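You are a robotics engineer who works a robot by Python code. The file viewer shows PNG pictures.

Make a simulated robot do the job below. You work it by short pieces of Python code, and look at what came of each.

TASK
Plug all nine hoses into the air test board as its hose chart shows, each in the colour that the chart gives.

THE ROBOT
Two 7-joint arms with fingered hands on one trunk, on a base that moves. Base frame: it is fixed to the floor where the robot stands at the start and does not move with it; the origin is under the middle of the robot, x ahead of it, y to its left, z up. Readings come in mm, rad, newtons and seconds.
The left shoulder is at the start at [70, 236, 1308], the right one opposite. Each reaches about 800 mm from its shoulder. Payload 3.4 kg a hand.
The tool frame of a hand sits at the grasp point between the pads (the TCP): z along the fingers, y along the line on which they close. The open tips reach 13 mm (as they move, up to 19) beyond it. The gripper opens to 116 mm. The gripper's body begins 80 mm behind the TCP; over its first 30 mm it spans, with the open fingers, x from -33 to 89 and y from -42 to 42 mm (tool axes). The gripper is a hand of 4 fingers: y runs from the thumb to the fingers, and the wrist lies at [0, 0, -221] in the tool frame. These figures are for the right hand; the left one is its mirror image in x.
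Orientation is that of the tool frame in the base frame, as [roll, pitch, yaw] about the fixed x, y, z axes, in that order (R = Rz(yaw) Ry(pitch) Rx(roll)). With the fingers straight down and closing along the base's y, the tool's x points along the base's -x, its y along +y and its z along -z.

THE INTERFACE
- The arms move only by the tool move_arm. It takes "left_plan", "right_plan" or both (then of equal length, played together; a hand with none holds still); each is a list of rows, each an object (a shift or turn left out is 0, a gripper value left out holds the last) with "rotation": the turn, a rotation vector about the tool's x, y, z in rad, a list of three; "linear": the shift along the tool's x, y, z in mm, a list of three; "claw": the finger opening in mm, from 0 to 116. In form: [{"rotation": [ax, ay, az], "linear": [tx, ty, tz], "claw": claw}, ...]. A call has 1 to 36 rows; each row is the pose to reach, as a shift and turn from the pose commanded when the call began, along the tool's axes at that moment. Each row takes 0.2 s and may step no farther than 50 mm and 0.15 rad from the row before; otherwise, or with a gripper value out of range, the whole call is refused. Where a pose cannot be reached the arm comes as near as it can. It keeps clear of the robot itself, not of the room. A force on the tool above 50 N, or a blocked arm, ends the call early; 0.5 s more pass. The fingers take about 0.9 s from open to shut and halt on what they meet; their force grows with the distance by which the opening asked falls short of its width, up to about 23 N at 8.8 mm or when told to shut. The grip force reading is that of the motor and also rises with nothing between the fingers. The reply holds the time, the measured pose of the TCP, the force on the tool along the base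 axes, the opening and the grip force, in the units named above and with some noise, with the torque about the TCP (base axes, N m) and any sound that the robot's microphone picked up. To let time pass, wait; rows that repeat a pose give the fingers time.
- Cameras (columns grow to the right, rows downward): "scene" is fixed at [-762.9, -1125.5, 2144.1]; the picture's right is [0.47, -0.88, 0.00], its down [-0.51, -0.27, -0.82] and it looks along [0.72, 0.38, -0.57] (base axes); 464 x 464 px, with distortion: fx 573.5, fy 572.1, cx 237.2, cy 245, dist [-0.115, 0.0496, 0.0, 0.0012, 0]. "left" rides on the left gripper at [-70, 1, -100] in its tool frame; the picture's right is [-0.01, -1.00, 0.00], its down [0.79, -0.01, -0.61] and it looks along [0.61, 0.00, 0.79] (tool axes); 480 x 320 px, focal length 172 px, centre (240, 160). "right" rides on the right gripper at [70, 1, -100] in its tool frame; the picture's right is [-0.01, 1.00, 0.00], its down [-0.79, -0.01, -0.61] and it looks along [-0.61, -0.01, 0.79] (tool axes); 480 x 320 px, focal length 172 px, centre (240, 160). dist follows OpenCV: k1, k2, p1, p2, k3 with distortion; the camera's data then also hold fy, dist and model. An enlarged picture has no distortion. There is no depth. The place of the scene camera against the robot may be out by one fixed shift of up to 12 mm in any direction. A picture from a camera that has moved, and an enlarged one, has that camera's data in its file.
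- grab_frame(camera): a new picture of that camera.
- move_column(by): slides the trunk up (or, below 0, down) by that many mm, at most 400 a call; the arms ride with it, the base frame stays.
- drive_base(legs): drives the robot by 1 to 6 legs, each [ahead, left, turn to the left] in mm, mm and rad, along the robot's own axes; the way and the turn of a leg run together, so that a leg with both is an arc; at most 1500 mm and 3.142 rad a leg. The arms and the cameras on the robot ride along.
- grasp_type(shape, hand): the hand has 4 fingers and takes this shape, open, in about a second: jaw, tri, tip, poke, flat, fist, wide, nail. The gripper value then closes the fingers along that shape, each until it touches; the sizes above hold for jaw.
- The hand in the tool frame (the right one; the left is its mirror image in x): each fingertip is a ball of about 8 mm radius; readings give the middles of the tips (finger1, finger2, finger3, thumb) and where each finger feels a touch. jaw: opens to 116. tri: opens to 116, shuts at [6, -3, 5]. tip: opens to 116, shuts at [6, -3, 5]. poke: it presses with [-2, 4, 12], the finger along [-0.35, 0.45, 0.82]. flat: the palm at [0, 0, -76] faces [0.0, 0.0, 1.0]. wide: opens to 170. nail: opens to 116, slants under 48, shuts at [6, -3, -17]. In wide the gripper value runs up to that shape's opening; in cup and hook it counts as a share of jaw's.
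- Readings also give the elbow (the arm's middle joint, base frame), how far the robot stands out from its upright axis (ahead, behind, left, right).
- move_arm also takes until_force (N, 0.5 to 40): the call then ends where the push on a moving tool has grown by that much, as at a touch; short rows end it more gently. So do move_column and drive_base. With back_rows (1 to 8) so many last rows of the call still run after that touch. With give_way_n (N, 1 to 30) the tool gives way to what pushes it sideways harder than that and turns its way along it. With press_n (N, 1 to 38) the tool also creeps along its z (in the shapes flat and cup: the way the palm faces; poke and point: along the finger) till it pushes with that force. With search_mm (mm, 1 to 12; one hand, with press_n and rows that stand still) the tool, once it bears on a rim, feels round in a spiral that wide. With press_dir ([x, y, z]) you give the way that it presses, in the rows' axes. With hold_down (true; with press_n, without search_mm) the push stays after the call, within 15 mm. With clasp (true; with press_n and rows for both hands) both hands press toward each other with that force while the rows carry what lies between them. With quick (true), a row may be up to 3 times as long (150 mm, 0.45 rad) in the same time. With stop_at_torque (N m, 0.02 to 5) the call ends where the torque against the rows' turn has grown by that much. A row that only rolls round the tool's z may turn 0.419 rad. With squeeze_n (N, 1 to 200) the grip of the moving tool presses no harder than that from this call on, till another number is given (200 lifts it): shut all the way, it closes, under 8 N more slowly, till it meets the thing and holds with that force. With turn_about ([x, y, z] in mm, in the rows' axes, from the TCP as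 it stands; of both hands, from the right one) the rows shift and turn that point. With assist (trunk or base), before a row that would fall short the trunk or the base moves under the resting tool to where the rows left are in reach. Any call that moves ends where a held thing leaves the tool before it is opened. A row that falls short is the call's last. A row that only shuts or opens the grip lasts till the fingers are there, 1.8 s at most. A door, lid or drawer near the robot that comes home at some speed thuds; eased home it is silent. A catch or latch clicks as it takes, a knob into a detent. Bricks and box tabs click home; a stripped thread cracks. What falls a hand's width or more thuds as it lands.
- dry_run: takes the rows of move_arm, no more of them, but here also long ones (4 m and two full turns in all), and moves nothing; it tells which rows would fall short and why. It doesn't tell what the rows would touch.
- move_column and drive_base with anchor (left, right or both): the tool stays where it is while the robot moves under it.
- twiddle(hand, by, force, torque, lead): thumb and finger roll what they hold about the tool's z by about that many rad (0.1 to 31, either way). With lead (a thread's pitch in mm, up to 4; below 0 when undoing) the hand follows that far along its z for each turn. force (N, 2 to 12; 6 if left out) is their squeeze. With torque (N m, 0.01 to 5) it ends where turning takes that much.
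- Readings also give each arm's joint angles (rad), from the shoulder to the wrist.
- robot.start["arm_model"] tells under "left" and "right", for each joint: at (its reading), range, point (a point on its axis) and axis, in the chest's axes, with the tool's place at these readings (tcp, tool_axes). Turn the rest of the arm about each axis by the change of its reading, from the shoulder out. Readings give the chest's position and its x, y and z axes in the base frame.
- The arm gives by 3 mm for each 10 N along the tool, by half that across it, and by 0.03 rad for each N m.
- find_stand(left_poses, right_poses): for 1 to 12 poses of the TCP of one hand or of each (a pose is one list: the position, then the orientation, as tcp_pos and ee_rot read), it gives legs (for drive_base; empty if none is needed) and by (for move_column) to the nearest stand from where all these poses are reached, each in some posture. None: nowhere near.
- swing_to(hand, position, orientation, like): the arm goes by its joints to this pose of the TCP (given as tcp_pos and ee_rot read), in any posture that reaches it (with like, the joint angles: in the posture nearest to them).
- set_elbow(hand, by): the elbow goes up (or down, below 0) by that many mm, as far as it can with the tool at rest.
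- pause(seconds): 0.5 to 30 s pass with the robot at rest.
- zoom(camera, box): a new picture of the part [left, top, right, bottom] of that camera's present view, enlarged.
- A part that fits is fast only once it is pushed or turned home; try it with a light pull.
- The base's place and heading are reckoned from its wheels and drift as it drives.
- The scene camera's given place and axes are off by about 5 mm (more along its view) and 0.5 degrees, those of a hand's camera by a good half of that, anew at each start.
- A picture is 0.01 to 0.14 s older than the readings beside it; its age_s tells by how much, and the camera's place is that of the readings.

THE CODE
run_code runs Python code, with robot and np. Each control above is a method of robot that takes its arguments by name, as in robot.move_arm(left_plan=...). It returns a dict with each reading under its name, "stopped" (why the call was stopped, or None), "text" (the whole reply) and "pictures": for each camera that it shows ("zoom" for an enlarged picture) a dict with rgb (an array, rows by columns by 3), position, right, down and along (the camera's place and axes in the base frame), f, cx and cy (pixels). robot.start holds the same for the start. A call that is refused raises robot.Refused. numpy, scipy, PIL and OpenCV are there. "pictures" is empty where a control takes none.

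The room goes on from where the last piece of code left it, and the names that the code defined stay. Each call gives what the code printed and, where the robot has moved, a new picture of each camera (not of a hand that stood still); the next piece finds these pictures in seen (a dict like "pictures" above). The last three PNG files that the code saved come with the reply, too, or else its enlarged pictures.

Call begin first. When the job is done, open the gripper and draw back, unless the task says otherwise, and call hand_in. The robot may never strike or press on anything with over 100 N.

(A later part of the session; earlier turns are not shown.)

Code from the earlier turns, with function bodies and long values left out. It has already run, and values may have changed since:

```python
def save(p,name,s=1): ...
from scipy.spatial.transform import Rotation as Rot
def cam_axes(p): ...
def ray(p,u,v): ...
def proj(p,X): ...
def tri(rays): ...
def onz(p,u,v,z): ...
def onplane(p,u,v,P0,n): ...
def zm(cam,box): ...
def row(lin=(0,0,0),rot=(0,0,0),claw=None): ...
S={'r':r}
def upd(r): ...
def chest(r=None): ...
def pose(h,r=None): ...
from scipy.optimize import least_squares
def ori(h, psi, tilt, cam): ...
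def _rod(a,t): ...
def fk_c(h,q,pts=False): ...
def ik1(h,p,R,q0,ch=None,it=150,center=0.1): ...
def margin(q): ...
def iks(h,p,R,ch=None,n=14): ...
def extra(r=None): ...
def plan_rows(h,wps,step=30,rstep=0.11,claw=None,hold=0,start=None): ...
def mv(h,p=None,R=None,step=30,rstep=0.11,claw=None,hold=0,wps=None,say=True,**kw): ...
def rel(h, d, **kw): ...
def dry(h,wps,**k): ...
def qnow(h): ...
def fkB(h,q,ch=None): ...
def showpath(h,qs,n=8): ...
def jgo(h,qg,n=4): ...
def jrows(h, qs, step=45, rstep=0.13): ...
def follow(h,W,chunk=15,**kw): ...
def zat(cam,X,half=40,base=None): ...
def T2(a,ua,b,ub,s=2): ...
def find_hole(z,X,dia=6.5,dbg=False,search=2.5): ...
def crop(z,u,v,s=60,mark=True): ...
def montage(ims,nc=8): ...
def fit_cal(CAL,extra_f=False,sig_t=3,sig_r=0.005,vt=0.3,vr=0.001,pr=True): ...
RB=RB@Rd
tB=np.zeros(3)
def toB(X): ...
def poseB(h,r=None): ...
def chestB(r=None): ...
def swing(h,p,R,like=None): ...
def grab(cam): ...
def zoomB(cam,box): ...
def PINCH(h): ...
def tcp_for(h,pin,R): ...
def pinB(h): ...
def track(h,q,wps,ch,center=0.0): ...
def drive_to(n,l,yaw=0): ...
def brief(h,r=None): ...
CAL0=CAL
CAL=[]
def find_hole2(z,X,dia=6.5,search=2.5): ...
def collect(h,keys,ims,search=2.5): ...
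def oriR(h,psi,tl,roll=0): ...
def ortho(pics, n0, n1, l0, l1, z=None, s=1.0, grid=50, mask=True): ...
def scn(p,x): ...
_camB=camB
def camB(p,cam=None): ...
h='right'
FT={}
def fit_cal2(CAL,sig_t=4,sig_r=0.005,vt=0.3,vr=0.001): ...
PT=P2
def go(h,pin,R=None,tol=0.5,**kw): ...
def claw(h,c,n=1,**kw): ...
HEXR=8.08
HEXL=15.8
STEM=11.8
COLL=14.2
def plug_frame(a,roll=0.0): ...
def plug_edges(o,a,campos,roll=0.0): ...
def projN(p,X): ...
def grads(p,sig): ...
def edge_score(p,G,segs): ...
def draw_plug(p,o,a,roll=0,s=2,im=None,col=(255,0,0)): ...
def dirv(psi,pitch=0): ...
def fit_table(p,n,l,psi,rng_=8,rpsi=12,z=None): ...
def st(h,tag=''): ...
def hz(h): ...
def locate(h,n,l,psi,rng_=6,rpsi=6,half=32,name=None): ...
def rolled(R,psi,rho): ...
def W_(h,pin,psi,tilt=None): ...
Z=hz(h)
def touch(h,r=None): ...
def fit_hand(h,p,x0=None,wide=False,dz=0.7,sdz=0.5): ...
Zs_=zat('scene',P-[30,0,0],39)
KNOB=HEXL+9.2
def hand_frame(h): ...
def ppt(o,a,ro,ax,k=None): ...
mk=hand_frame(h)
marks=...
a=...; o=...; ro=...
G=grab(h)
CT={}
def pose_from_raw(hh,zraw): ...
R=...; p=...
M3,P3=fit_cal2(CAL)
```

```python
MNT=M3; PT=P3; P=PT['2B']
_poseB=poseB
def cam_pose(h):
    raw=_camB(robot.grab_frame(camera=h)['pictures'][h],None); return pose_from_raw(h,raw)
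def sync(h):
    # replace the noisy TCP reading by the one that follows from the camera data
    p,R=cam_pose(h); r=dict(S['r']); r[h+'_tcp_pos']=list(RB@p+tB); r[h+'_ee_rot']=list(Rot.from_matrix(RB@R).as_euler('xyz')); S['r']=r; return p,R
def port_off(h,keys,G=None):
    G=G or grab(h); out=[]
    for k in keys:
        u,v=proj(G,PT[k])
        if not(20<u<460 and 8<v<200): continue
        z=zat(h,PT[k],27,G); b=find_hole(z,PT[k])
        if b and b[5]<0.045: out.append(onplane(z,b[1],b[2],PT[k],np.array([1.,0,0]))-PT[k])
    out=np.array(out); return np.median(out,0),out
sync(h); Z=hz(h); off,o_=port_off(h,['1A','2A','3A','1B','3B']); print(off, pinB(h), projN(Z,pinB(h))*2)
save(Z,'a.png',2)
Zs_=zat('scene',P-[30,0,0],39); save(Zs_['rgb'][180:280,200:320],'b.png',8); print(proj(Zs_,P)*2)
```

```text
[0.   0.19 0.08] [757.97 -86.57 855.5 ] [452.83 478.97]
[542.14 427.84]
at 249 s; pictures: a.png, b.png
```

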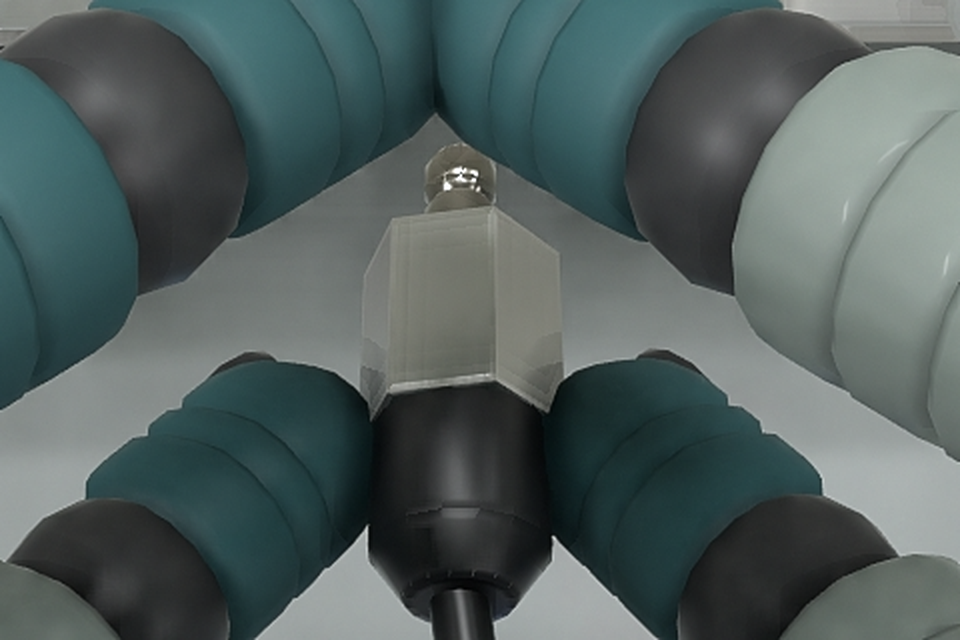

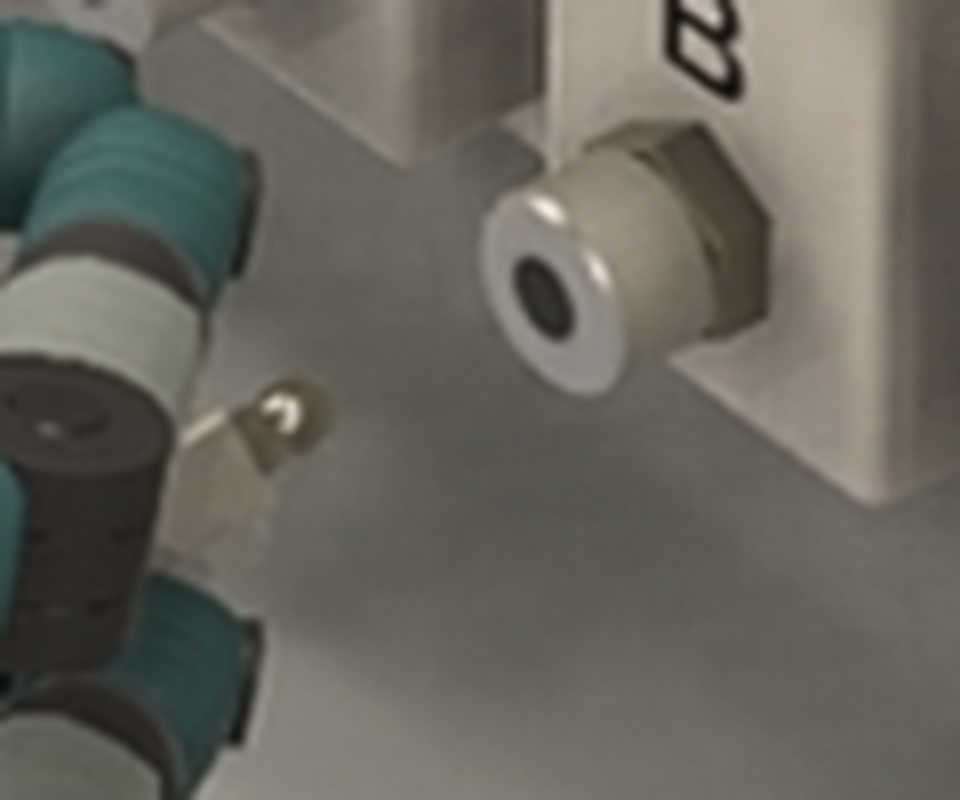

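```python
mk=hand_frame(h)
marks=[((KNOB,None),(460,177)),((HEXL,1),(392,216)),((HEXL,2),(493,206)),((HEXL,0),(364,272)),((HEXL,3),(560,251)),((0,1),(387,383)),((0,2),(494,372)),((-COLL,None),(464,597))]
soff=np.array([536.2,434.5])-proj(Zs_,P)*2
for use in [0,1]:
    def rs(x):
        o,a,ro=mk(x); out=[(projN(Z,ppt(o,a,ro,*m))*2-uv)/3 for m,uv in marks]
        if use: out.append((projN(Zs_,ppt(o,a,ro,KNOB))*2+soff-[472,464.5])/1.0)
        return np.r_[np.concatenate(out),(x[2]-1)/3]
    s_=least_squares(rs,[2,0,1,0,0,0.]); o,a,ro=mk(s_.x); print(s_.x,np.round(s_.fun,1),'tip',o+a*(HEXL+STEM),a,projN(Zs_,o+a*KNOB)*2+soff)
print(tri([ray(Z,230,88.5),ray(Zs_,*((np.array([472,464.5])-soff)/2))]),P)
def to_tool(h,o,a):
    p,R=poseB(h); return R.T@(o+a*(HEXL+STEM)-p),R.T@a
tipT,axT=to_tool(h,o,a)
def aim(h,tipT,axT,target,frac=1.0):
    p,R=poseB(h); a=R@axT; ax=np.cross(a,[1,0,0]); ang=np.arcsin(np.linalg.norm(ax))
    Rn=Rot.from_rotvec(ax/max(np.linalg.norm(ax),1e-9)*ang*frac).as_matrix()@R
    return np.array(target)-Rn@tipT,Rn
mv(h,*aim(h,tipT,axT,P-[3,0,0]),step=8,hold=2,say=False); upd(robot.pause(seconds=0.5)); p,R=sync(h); print('tip',p+R@tipT-P,R@axT); st(h)
Z=hz(h); save(Z,'a.png',2)
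Zs_=zat('scene',P-[30,0,0],39); save(Zs_['rgb'][180:280,200:320],'b.png',8)
```

```text
[  3.12  -0.66   2.02   0.18   5.04 -10.64] [ 0.1 -0.5  0.   0.2  0.1 -0.9 -0.1  1.  -0.4 -0.1  0.4  0.6  0.7  0.2 -0.9 -0.6  0.3] tip [788.56 -87.1  860.32] [1.   0.   0.09] [476.36 463.57]
[  1.89  -0.68   3.63   0.2    3.76 -10.55] [ 0.1  0.3 -0.2  0.2  0.3 -1.  -0.4  1.8 -0.   0.4  0.1  0.4  0.9 -0.3 -0.9  0.   1.4 -1.7  0.9] tip [787.38 -87.11 861.16] [1.   0.   0.07] [473.4  462.81]
(array([784.43, -87.15, 860.94]), [0.369782132808562, 0.36978213280860445]) [811.54 -85.15 857.48]
tip [-3.02 -0.12 -1.02] [ 1.  0. -0.]
 t 250.1 pin [778.8 -84.7 852.8] F [0.2 0.2 0.1] gap 7.7 grip 6.5 tips [-19.2, 12.7, 4.6] [-19.1, -12.9, 5.8] right_touch: [-, [-17.0, 7.9, 3.5], [-18.0, -8.5, 5.0], -]
at 250 s; pictures: scene, right, a.png, b.png
```

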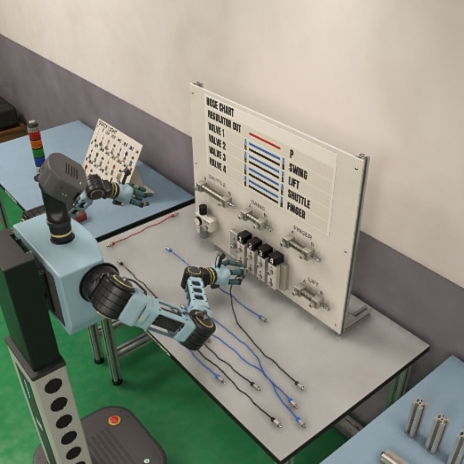

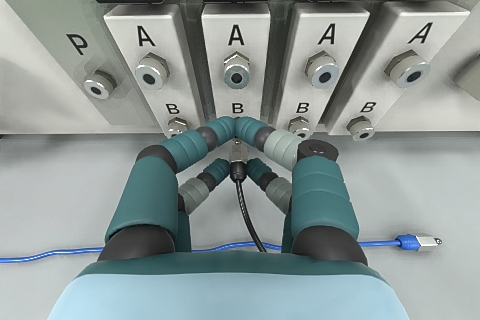

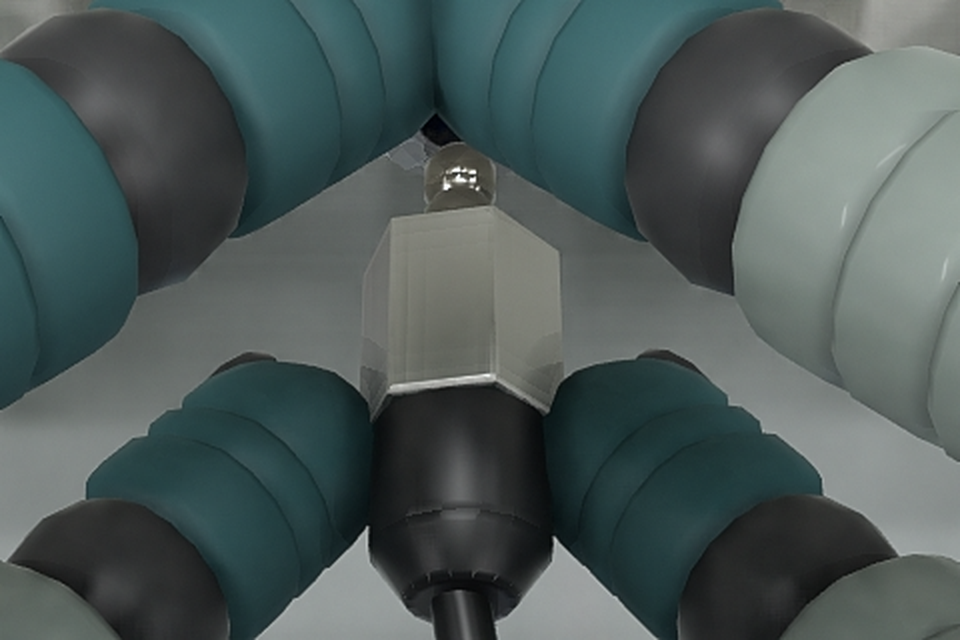

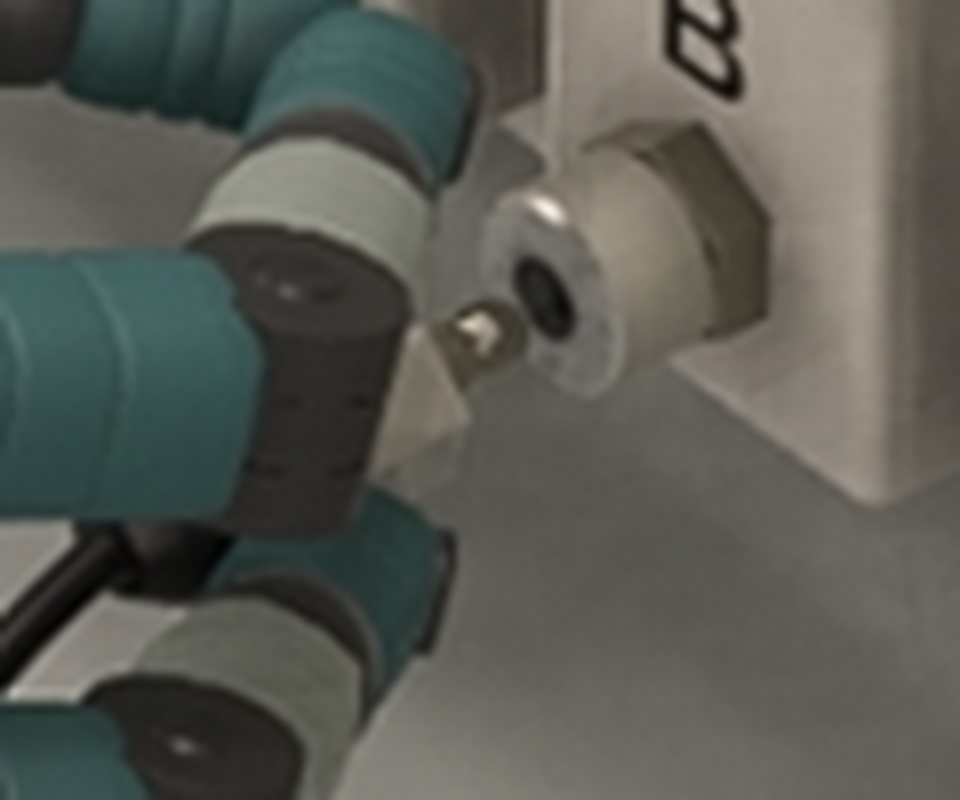

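```python
rel(h,[0,0,1.1],hold=2,say=False); p,R=sync(h); print('tip',p+R@tipT-P)
r=rel(h,[15,0,0],step=0.75,until_force=5,say=False); extra(); upd(robot.pause(seconds=0.5)); p,R=sync(h); print('tip',p+R@tipT-P); st(h)
Z=hz(h); save(Z,'a.png',2)
Zs_=zat('scene',P-[30,0,0],39); save(Zs_['rgb'][180:280,200:320],'b.png',8)
```

```text
tip [-2.01 -0.34  0.35]
  >> right_touch: [-, [-16.6, 9.1, 3.8], [-17.2, -7.3, 5.2], -]
  >> stopped in row 16 (right hand): the force on the tool changed by as much as was asked; the commanded pose now lies on the row's line, as far along as the tool got
tip [ 6.11 -0.53  1.03]
 t 254.9 pin [787.9 -85.1 854.9] F [-1.9  0.2 -0.7] gap 7.6 grip 7.1 tips [-19.2, 12.7, 4.6] [-19.1, -12.9, 5.8] right_touch: [-, [-17.6, 8.5, 3.6], [-17.3, -8.0, 4.2], -]
at 255 s; pictures: scene, right, a.png, b.png
```

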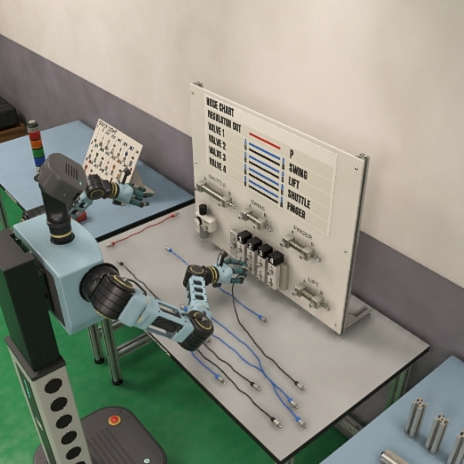

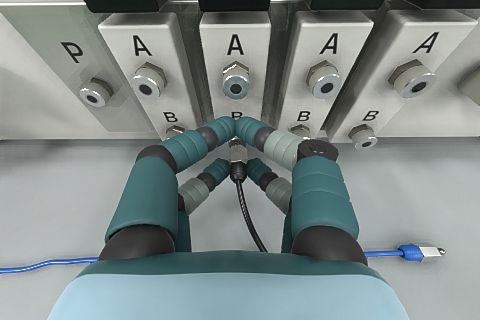

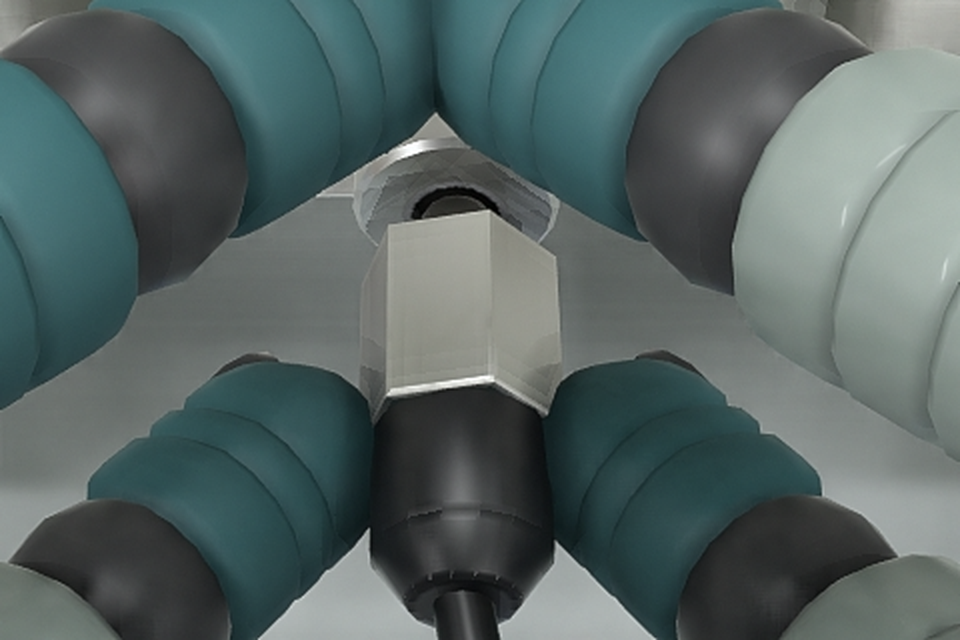

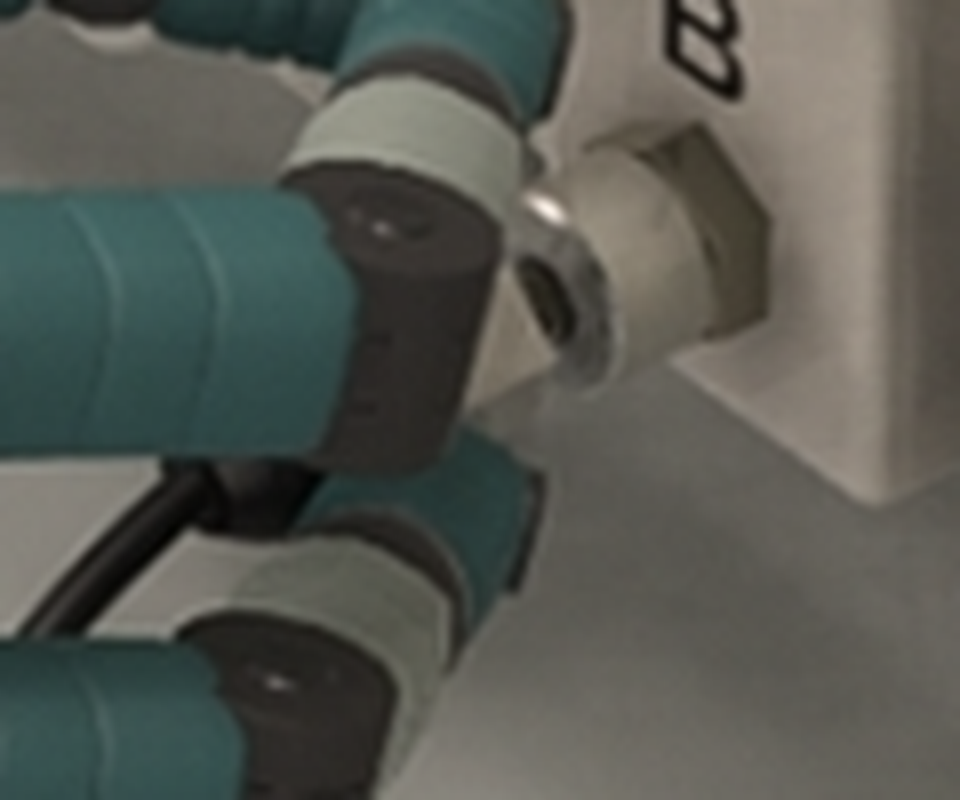

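```python
def force(h):
    r=S['r']; return RB.T@np.array(r.get(h+'_mean force',r[h+'_ft_force']))
ims=[]
for i in range(9):
    r=rel(h,[1.0,0,0],hold=2,say=False); p,R=sync(h); F=force(h); print('tip',p+R@tipT-P,'F',F,touch(h)[1:3],r[h+'_gripper_force'],r['stopped'])
    for l in r['text'].split('\n'):
        if 'sound' in l or 'click' in l: print(l)
    if i%2==0: ims.append(hz(h)['rgb'])
    if F[0]<-14: break
ims.append(hz(h)['rgb']); save(montage(ims,3),'a.png')
Zs_=zat('scene',P-[30,0,0],39); save(Zs_['rgb'][180:280,200:320],'b.png',6)
```

```text
tip [4.82 0.14 0.37] F [-1.87 -0.55 -0.49] [[-16.7, 8.1, 3.8], [-17.7, -7.0, 4.9]] 6.9 None
tip [5.26 0.06 0.71] F [-4.9  -0.02 -0.66] [[-16.4, 8.6, 4.0], [-18.2, -6.9, 5.3]] 7.5 None
tip [ 6.16  0.57 -0.35] F [-5.55  0.75 -0.41] [[-17.1, 7.9, 4.2], [-18.3, -7.0, 4.6]] 7.3 None
tip [ 6.55  0.62 -0.62] F [-7.1   0.47 -0.91] [[-17.0, 8.0, 3.6], [-17.4, -6.8, 4.3]] 7.1 None
tip [ 8.08  0.52 -1.53] F [-7.46  0.36 -0.92] [[-16.6, 7.9, 3.6], [-17.7, -7.0, 3.8]] 7.2 None
tip [ 9.11 -0.45 -0.55] F [-7.18  0.47 -1.24] [[-16.9, 6.9, 4.5], [-18.3, -7.0, 3.5]] 7.7 None
tip [ 9.94  0.44 -0.13] F [-7.68  0.36 -1.26] [[-17.1, 7.5, 3.7], [-17.3, -6.9, 4.1]] 7.5 None
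tip [ 9.54 -0.73 -0.71] F [-7.59  0.33 -1.43] [[-16.9, 6.3, 4.1], [-16.4, -7.1, 4.0]] 7.4 None
tip [12.28 -0.16  0.02] F [-6.85  0.71 -1.31] [[-16.9, 8.0, 4.0], [-16.3, -7.4, 3.5]] 7.3 None
at 261 s; pictures: scene, right, a.png, b.png
```

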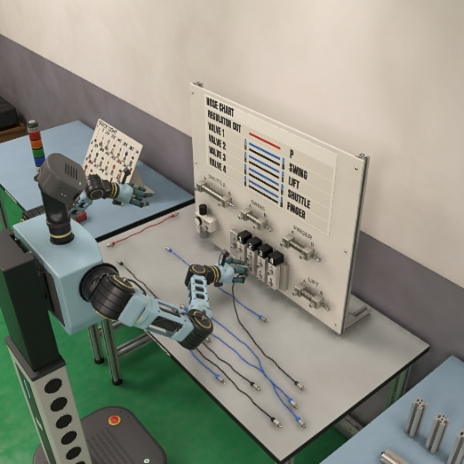

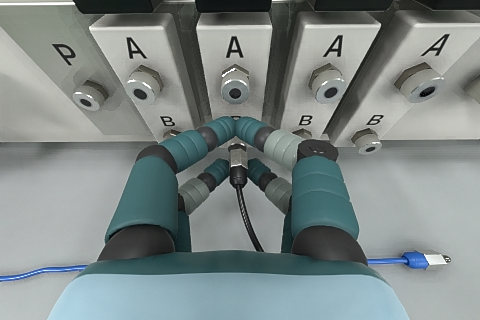

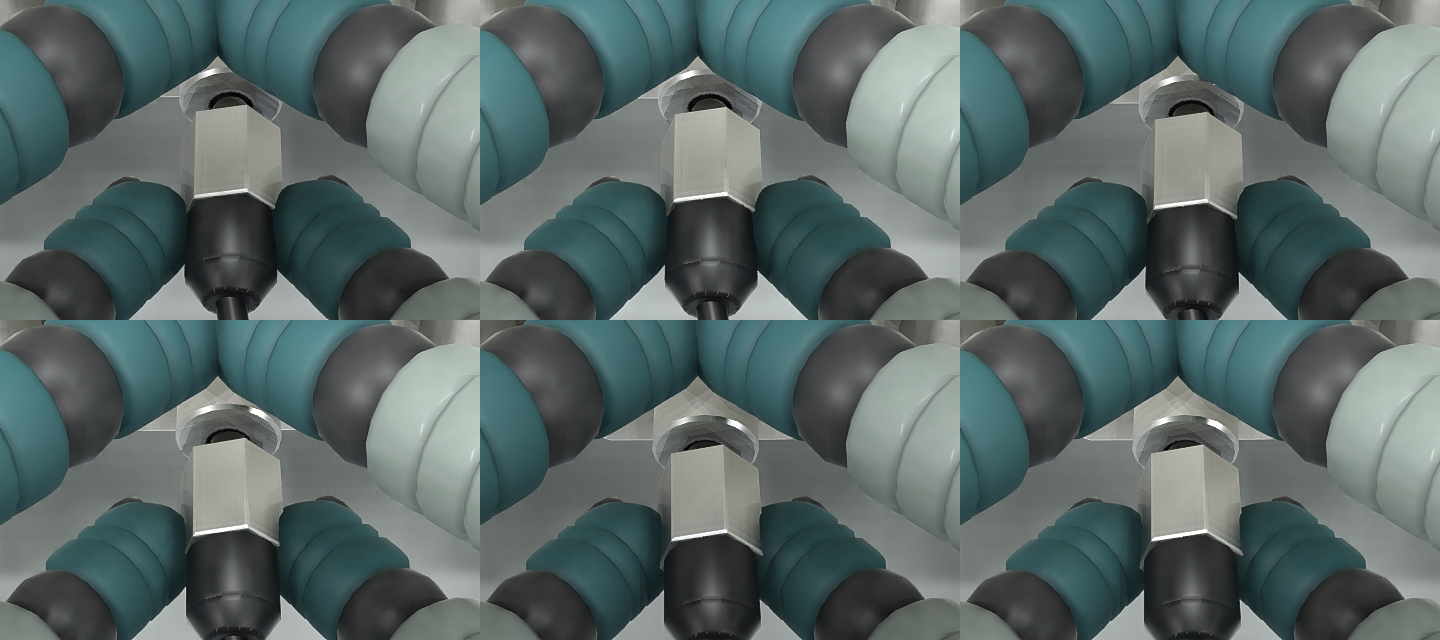

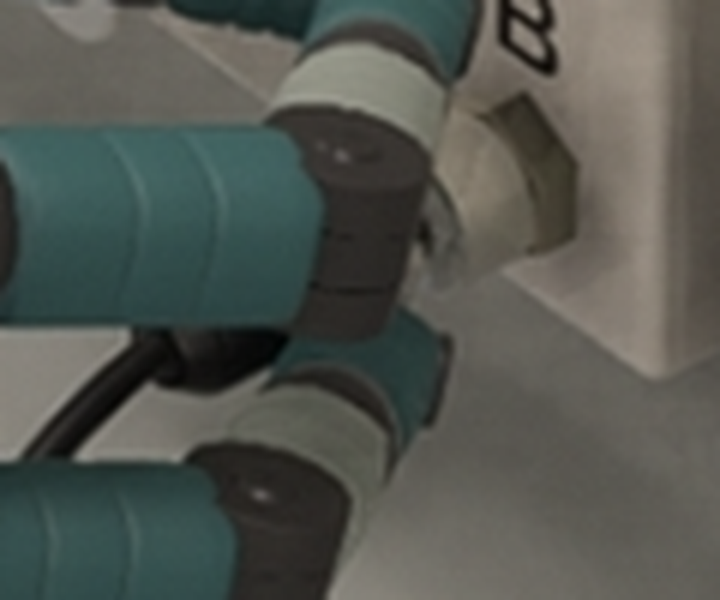

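```python
claw(h,0); st(h,'sq'); ims=[hz(h)['rgb']]
for i in range(10):
    r=rel(h,[1.2,0,0],hold=2,say=False); p,R=sync(h); F=force(h); print('tip',p+R@tipT-P,'F',F,touch(h)[1:3],r[h+'_gripper_force'],r['stopped'])
    for l in r['text'].split('\n'):
        if 'sound' in l or 'click' in l: print(l)
    if i%2==0: ims.append(hz(h)['rgb'])
    if F[0]<-20: break
ims.append(hz(h)['rgb']); save(montage(ims,3),'a.png')
```

```text
sq t 266.5 pin [797.  -84.6 853.5] F [-4.1 -0.1 -4.2] gap 8.5 grip 23.6 tips [-18.5, 9.9, 2.4] [-18.6, -11.2, 4.4] right_touch: [-, [-17.1, 4.5, 2.3], [-15.2, -7.0, 2.6], -] 
tip [14.75 -1.24 -2.6 ] F [-6.   -0.7  -4.18] [[-16.6, 5.1, 3.5], [-15.9, -7.3, 2.6]] 23.0 None
tip [13.01  0.01 -2.28] F [-8.52  0.31 -5.64] [[-17.0, 4.9, 3.3], [-15.7, -7.6, 3.1]] 22.9 None
tip [13.32  0.07 -2.38] F [-11.36  -0.13  -5.46] [[-16.4, 4.8, 2.4], [-15.6, -7.1, 3.1]] 23.0 None
tip [15.06 -0.38 -3.34] F [-12.47  -1.76  -5.47] [[-17.3, 4.3, 3.3], [-16.0, -7.4, 3.2]] 22.9 None
tip [15.47 -0.29 -3.65] F [-15.07  -1.68  -6.36] [[-17.6, 5.3, 2.7], [-15.8, -6.5, 2.7]] 23.0 None
tip [15.65 -0.73 -2.26] F [-17.58  -1.68  -8.05] [[-17.2, 5.3, 2.6], [-16.0, -6.0, 3.4]] 23.5 None
tip [15.94 -0.81 -2.37] F [-17.94  -1.62  -8.22] [[-17.6, 5.3, 3.3], [-16.1, -6.9, 2.0]] 23.0 None
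tip [16.3   0.49 -3.64] F [-18.48  -1.31  -8.64] [[-16.6, 5.1, 2.4], [-16.6, -5.7, 2.3]] 22.6 None
tip [17.21 -0.2  -4.81] F [-18.85  -1.69 -10.02] [[-17.3, 5.3, 2.5], [-15.3, -5.2, 2.0]] 22.9 None
tip [19.82 -0.6  -3.87] F [-20.1   -1.62 -11.94] [[-17.2, 4.2, 2.1], [-15.6, -5.5, 1.9]] 22.5 None
at 275 s; pictures: scene, right, a.png
```

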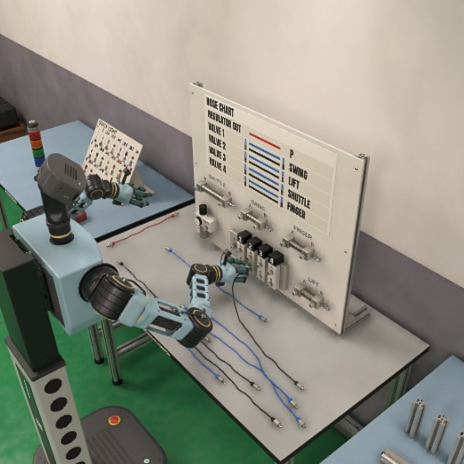

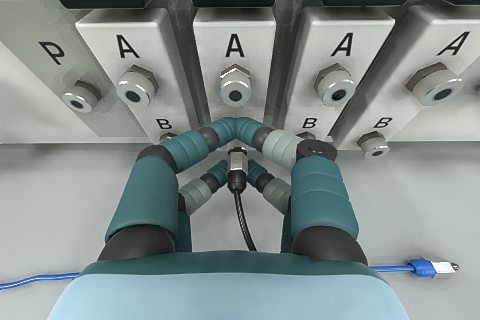

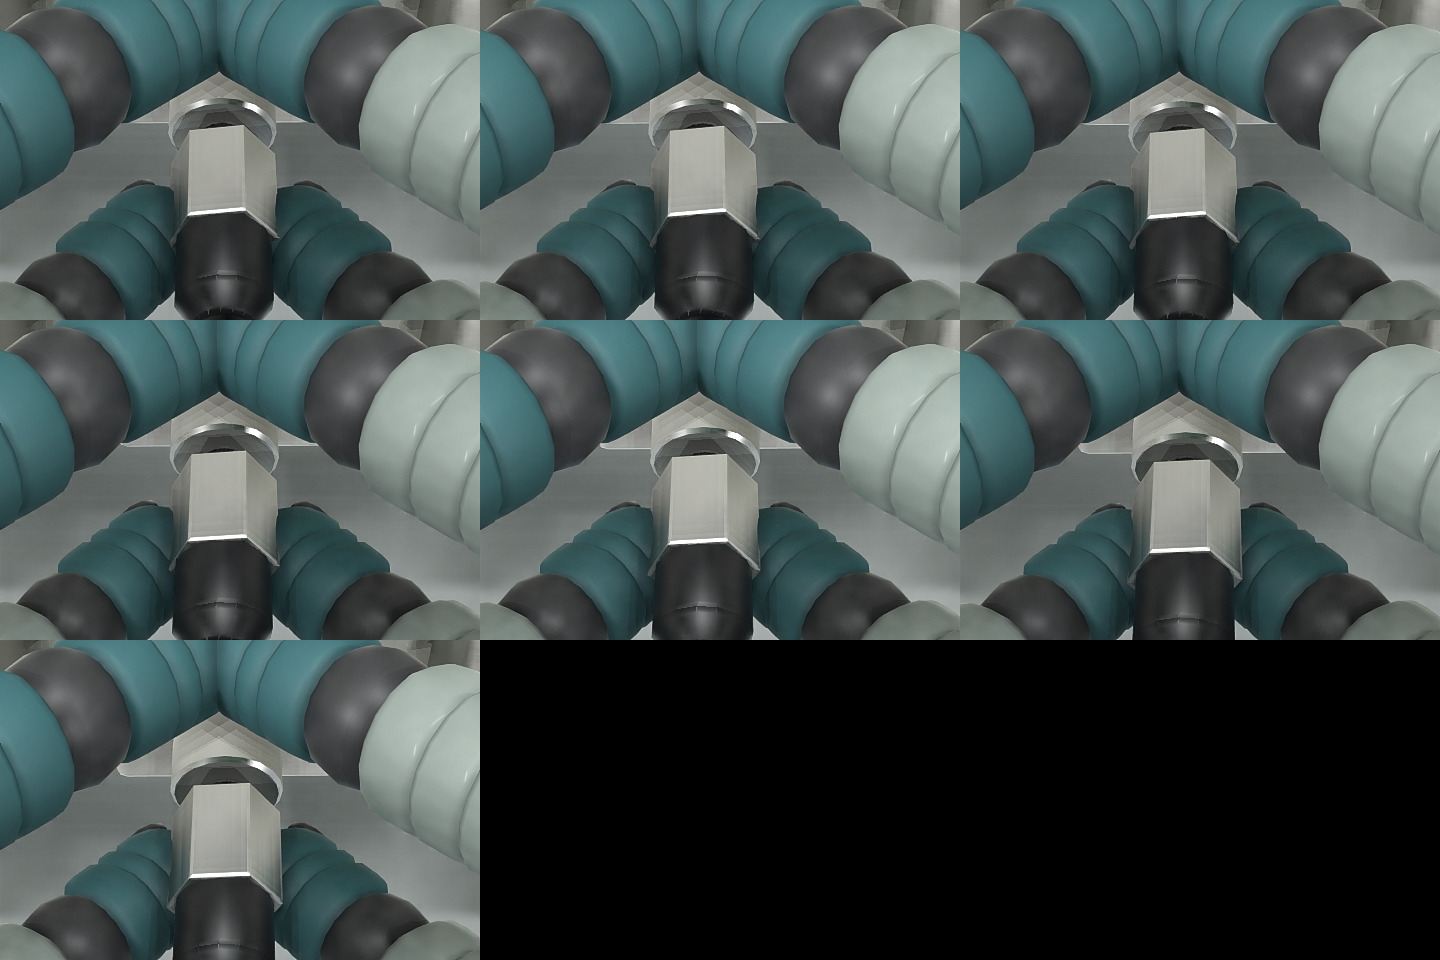

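```python
rel(h,[-5,0,2],step=2,hold=1,say=False); st(h)
claw(h,24); st(h); extra()
rel(h,[-25,0,6],step=10,hold=1,say=False); upd(robot.pause(seconds=1)); st(h); sync(h)
Z=zat(h,P-[15,0,0],27); save(Z,'a.png',2)
Zs_=zat('scene',P-[30,0,0],39); save(Zs_['rgb'][180:280,200:320],'b.png',6)
```

```text
t 277.6 pin [802.6 -84.4 851. ] F [-11.3  -0.7 -14.4] gap 8.5 grip 23.1 tips [-19.2, 8.9, 3.4] [-18.7, -9.1, 3.4] right_touch: [-, [-16.9, 5.2, 2.8], [-16.1, -5.0, 1.9], -] 
 t 279.6 pin [802.3 -84.2 850.5] F [-0.8 -0.1 -1.3] gap 24.6 grip 0.0 tips [-19.4, 21.7, 4.9] [-19.0, -20.9, 3.8] no touch 
 t 281.7 pin [780.4 -83.8 863.5] F [ 0.1 -0.2  0.3] gap 24.1 grip 0.0 tips [-18.3, 19.4, 5.5] [-19.1, -20.1, 4.0] no touch
at 282 s; pictures: scene, right, a.png, b.png
```

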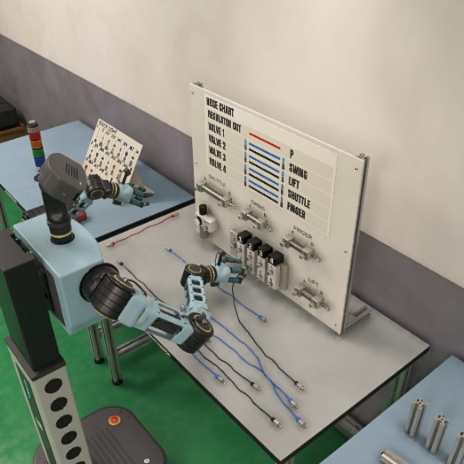

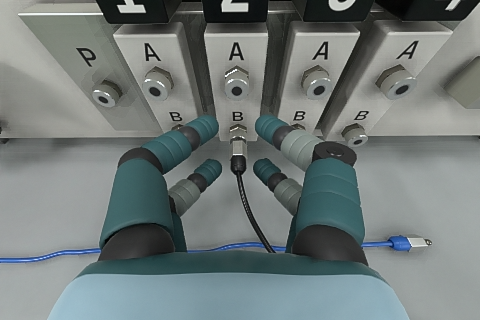

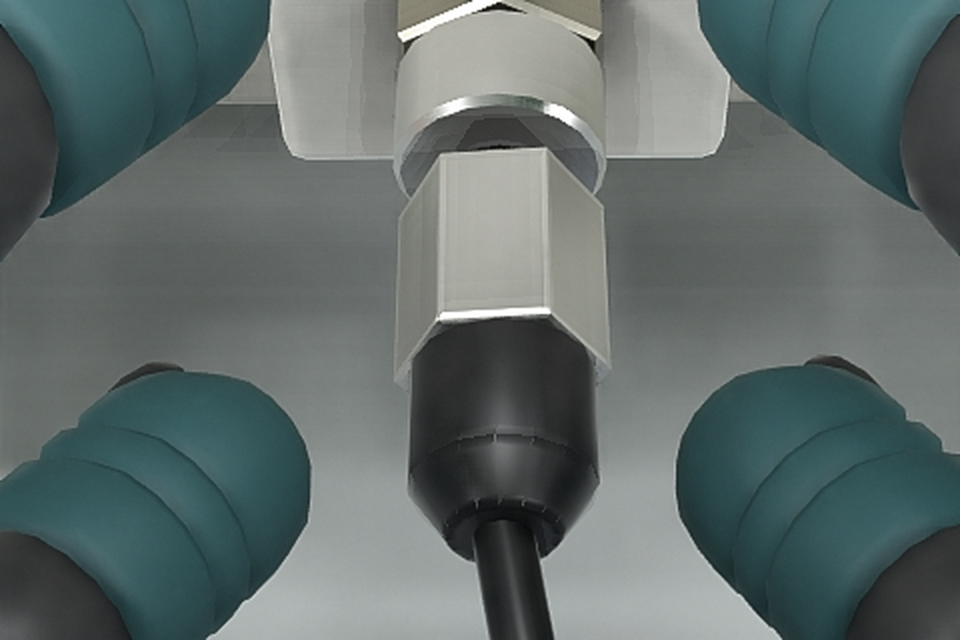

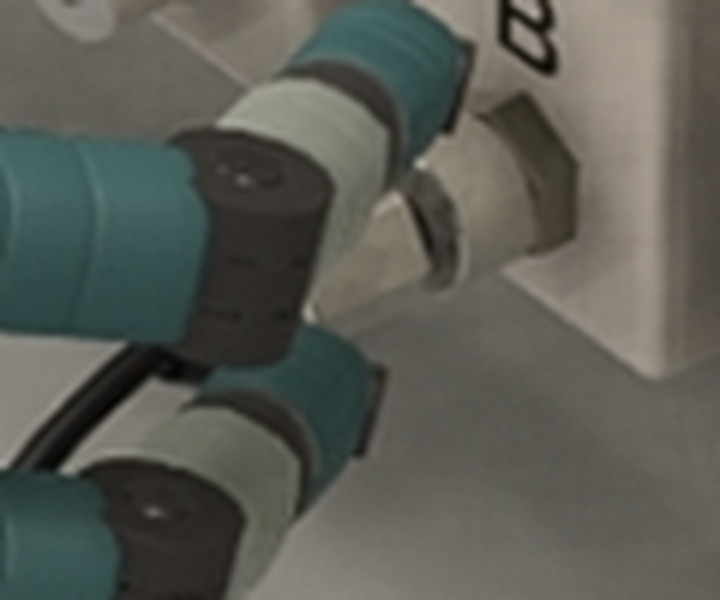

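```python
off,o_=port_off(h,['1A','2A','3A','4B']); print(off)
Pm=P+off
print('front top',onz(Z,494/2,150/2,Pm[2]+7)-Pm,'rear top',onz(Z,494/2,318/2,Pm[2]+7)-Pm,'collar end',onz(Z,505/2,527/2,Pm[2])-Pm)
print('port rim top',onz(Z,500/2,106/2,Pm[2]+7.5)-Pm, 'width hex px',608-398,(608-398)/2/Z['f']*((Pm-[12,0,0]-Z['position'])@Z['along']))
save(draw_plug(Z,Pm-[HEXL+4.5,0,0],np.array([1.,0,0])),'a.png')
```

```text
[ 0.   -1.26  0.52]
front top [-3.75  0.57  7.  ] rear top [-19.64   0.52   7.  ] collar end [-32.84  -0.17   0.  ]
port rim top [0.28 0.11 7.5 ] width hex px 210 16.069408661352657
at 282 s; pictures: a.png
```

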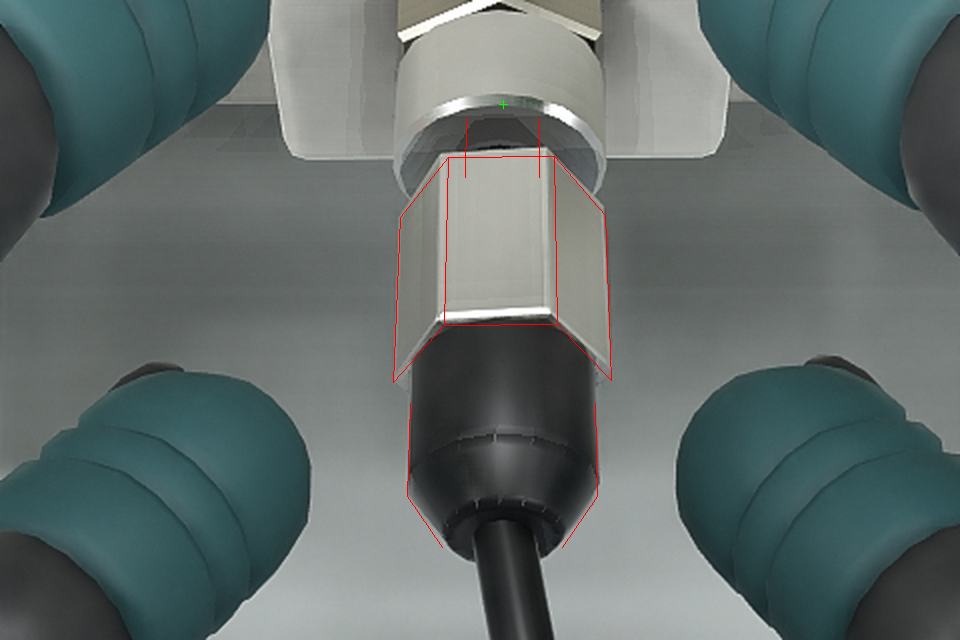

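```python
def sounds(r):
    ks=('t:','left_','right_','trunk travel','robot x','stands out','chest ','left joints','right joints')
    return [l for l in r['text'].split('\n') if not l.startswith(ks)]
Ri=ori(h,0,76,'front')
sync(h); go(h,Pm+[-46,-0.5,0],Ri,step=10,hold=2,say=False); sync(h); st(h)
claw(h,5); st(h); ims=[hz(h)['rgb']]
for i in range(22):
    r=rel(h,[1.0,0,0],hold=2,say=False); p,R=sync(h); F=force(h); print('pin',pinB(h)-Pm,'F',F,touch(h)[1:3],r[h+'_finger_gap'],r[h+'_gripper_force'],sounds(r))
    if i%4==3: ims.append(hz(h)['rgb'])
    if F[0]<-22 or abs(F[2])>7 or sounds(r): break
ims.append(hz(h)['rgb']); save(montage(ims,3),'a.png')
```

```text
t 282.6 pin [764.1 -84.6 857.2] F [-0.3 -0.5  0.2] gap 24.1 grip 0.0 tips [-18.3, 19.4, 5.5] [-19.1, -20.1, 4.0] no touch 
 t 283.9 pin [765.  -85.6 858.2] F [ 0.  -0.3 -0.2] gap 5.9 grip 0.0 tips [-18.8, 11.1, 5.1] [-19.2, -9.9, 3.7] no touch 
pin [-44.54   0.56  -1.8 ] F [ 0.01 -0.01  0.52] [None, None] 5.6 0.0 []
pin [-44.01   0.35  -1.49] F [ 0.06  0.13 -0.17] [None, None] 5.6 0.1 []
pin [-44.06   2.01   0.41] F [-0.22 -0.6  -0.19] [None, None] 5.6 0.1 []
pin [-41.38   0.71  -1.07] F [-0.34 -0.12 -0.2 ] [None, None] 5.6 0.0 []
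pin [-40.67   1.34  -0.69] F [ 0.04  0.19 -0.39] [None, None] 6.1 0.3 []
pin [-39.47   0.05  -2.11] F [ 0.1  -0.23  0.16] [None, None] 6.1 0.1 []
pin [-39.27   1.51  -1.2 ] F [-0.9   0.27 -0.21] [None, [-17.9, -8.9, 12.3]] 6.2 0.0 []
pin [-39.48   1.12  -1.02] F [-3.61  0.41 -0.36] [[-16.6, 6.9, 10.2], [-17.6, -8.5, 11.1]] 5.2 0.1 []
pin [-37.9    1.02  -0.24] F [-5.98  0.71  0.2 ] [[-17.1, 7.9, 10.4], [-17.8, -7.2, 9.5]] 6.5 0.1 []
pin [-38.22   0.97  -0.15] F [-6.26 -0.11  0.04] [[-16.0, 7.2, 10.6], [-17.9, -7.9, 10.7]] 5.7 0.1 []
pin [-37.44   2.04  -0.4 ] F [-8.74  0.54 -0.38] [[-17.1, 8.5, 10.5], [-17.8, -8.1, 11.8]] 5.1 0.0 []
pin [-37.48   2.03   0.24] F [-10.09   1.25   0.34] [[-16.8, 7.5, 9.8], [-18.3, -7.2, 11.5]] 5.1 0.0 []
pin [-37.15   1.98   0.43] F [-11.     0.56   0.03] [[-17.9, 6.7, 10.2], [-17.5, -8.4, 9.2]] 5.2 0.0 []
pin [-37.32   2.05  -0.61] F [-12.12   0.08  -0.05] [[-19.0, 7.1, 8.4], [-17.4, -8.8, 9.5]] 5.6 0.0 []
pin [-36.91   2.32  -0.44] F [-12.99   1.    -0.35] [[-18.2, 7.1, 8.9], [-18.4, -7.9, 9.6]] 5.6 0.0 []
pin [-34.29   2.53  -1.77] F [-9.95  0.72 -0.3 ] [[-18.4, 7.0, 9.7], [-18.2, -8.1, 10.2]] 5.2 0.0 ['heard: snap']
at 297 s; pictures: scene, right, a.png
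```

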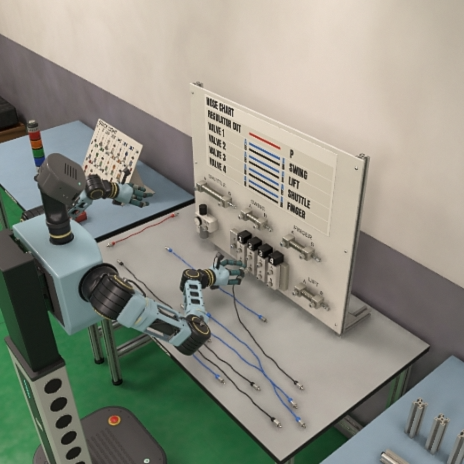

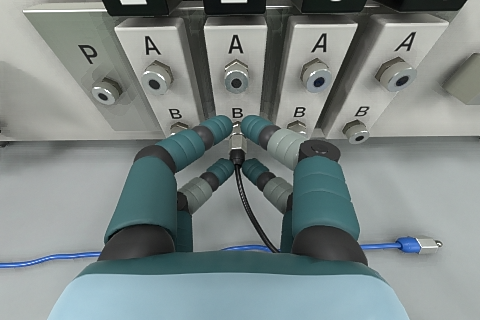

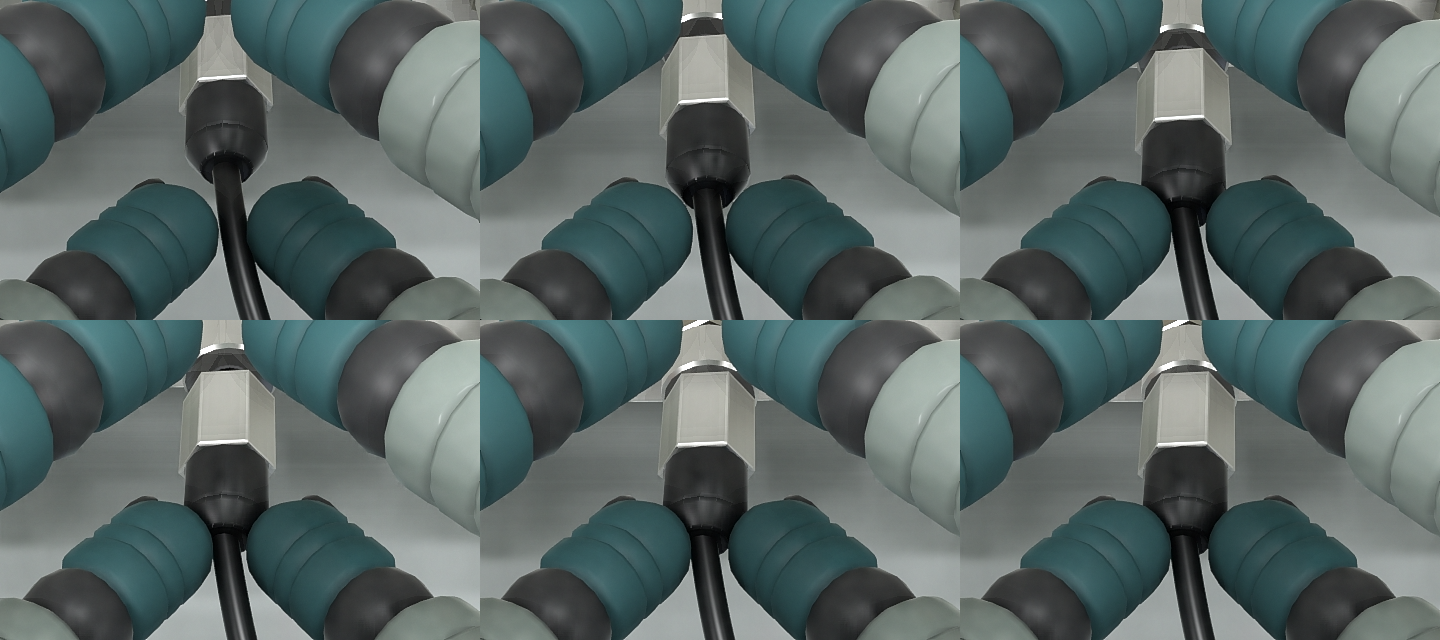

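```python
for i in range(3):
    r=rel(h,[1.2,0,0],hold=2,say=False); p,R=sync(h); F=force(h); print('pin',pinB(h)-Pm,'F',F,sounds(r))
    if F[0]<-16: break
rel(h,[-12,0,0],step=4,hold=1,say=False); claw(h,24); upd(robot.pause(seconds=0.5)); sync(h)
Z=zat(h,P-[15,0,0],27); off,o_=port_off(h,['1A','2A','3A','4B']); Pm=P+off
a=draw_plug(Z,Pm-[HEXL,0,0],np.array([1.,0,0]),s=1)
go(h,Pm+[-17,0,0],Ri,step=8,hold=2,say=False); claw(h,6); st(h)
for i in range(5):
    r=rel(h,[-1.0,0,0],hold=2,say=False); F=force(h); print('F',F,sounds(r))
    if F[0]>5: break
b=hz(h)['rgb']
claw(h,24); rel(h,[-25,0,6],step=10,hold=1,say=False); upd(robot.pause(seconds=0.5)); sync(h)
Z=zat(h,P-[15,0,0],27); off,o_=port_off(h,['1A','2A','3A','4B']); Pm=P+off
c=draw_plug(Z,Pm-[HEXL,0,0],np.array([1.,0,0]),s=1); save(np.hstack([a,b,c]),'a.png')
```

```text
pin [-33.89   2.16   0.63] F [-10.71   0.48  -0.21] []
pin [-32.99   1.18   0.34] F [-12.87   0.47   0.33] []
pin [-32.56   0.9    0.15] F [-14.94   0.08   0.38] []
 t 308.0 pin [796.9 -85.7 858.7] F [1.  1.1 0.8] gap 10.7 grip 12.6 tips [-18.6, 11.9, 3.7] [-18.9, -14.4, 3.7] right_touch: [-, [-18.7, 6.7, 3.9], [-21.1, -9.2, 4.5], -] 
F [2.07 0.8  1.15] []
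F [3.84 0.59 1.84] []
F [6.58 0.53 0.92] []
at 314 s; pictures: scene, right, a.png
```

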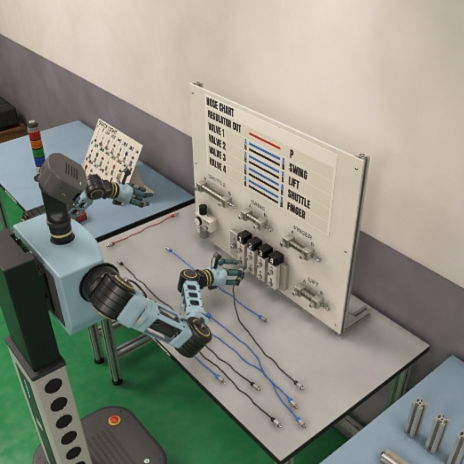

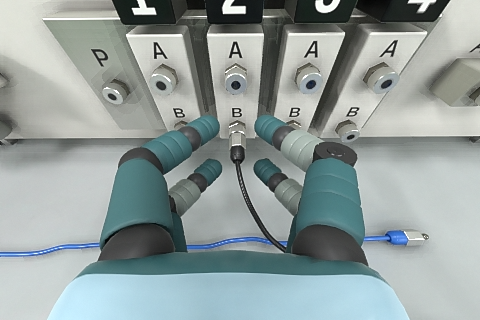

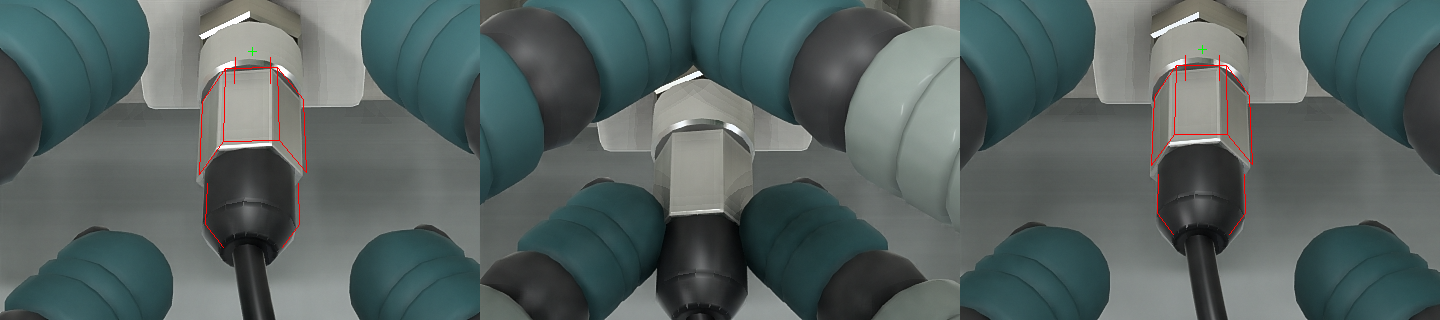

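```python
def scene_map(name='a.png',box=(90,180,350,440),s=0.9):
    z=zoomB('scene',box); G=grab('scene'); save(ortho([G,z],380,950,-750,560,s=s,mask=False),name); return z
mv(h,wps=[W_(h,[720,-90,900],0),W_(h,[680,-280,1030],0,70)],hold=1)
z=scene_map(); save(z,'b.png',2)
```

```text
right t 316.0 stop None pin [ 701.  -188.5  967.6] z [ 0.96  0.01 -0.29] F [0.1 0.5 0.4] gap 24.8 grip 0.1 q [ 0.06  0.22 -0.33  2.2   2.86  1.   -1.11] el [ 250. -305.  903.]
  >> right hand out of reach, approached as far as the arm can: row 7 (row 7: joint 5 at its end (1 is at the shoulder); short by 26.0 mm and 0.017 rad)
at 316 s; pictures: scene, right, a.png, b.png
```

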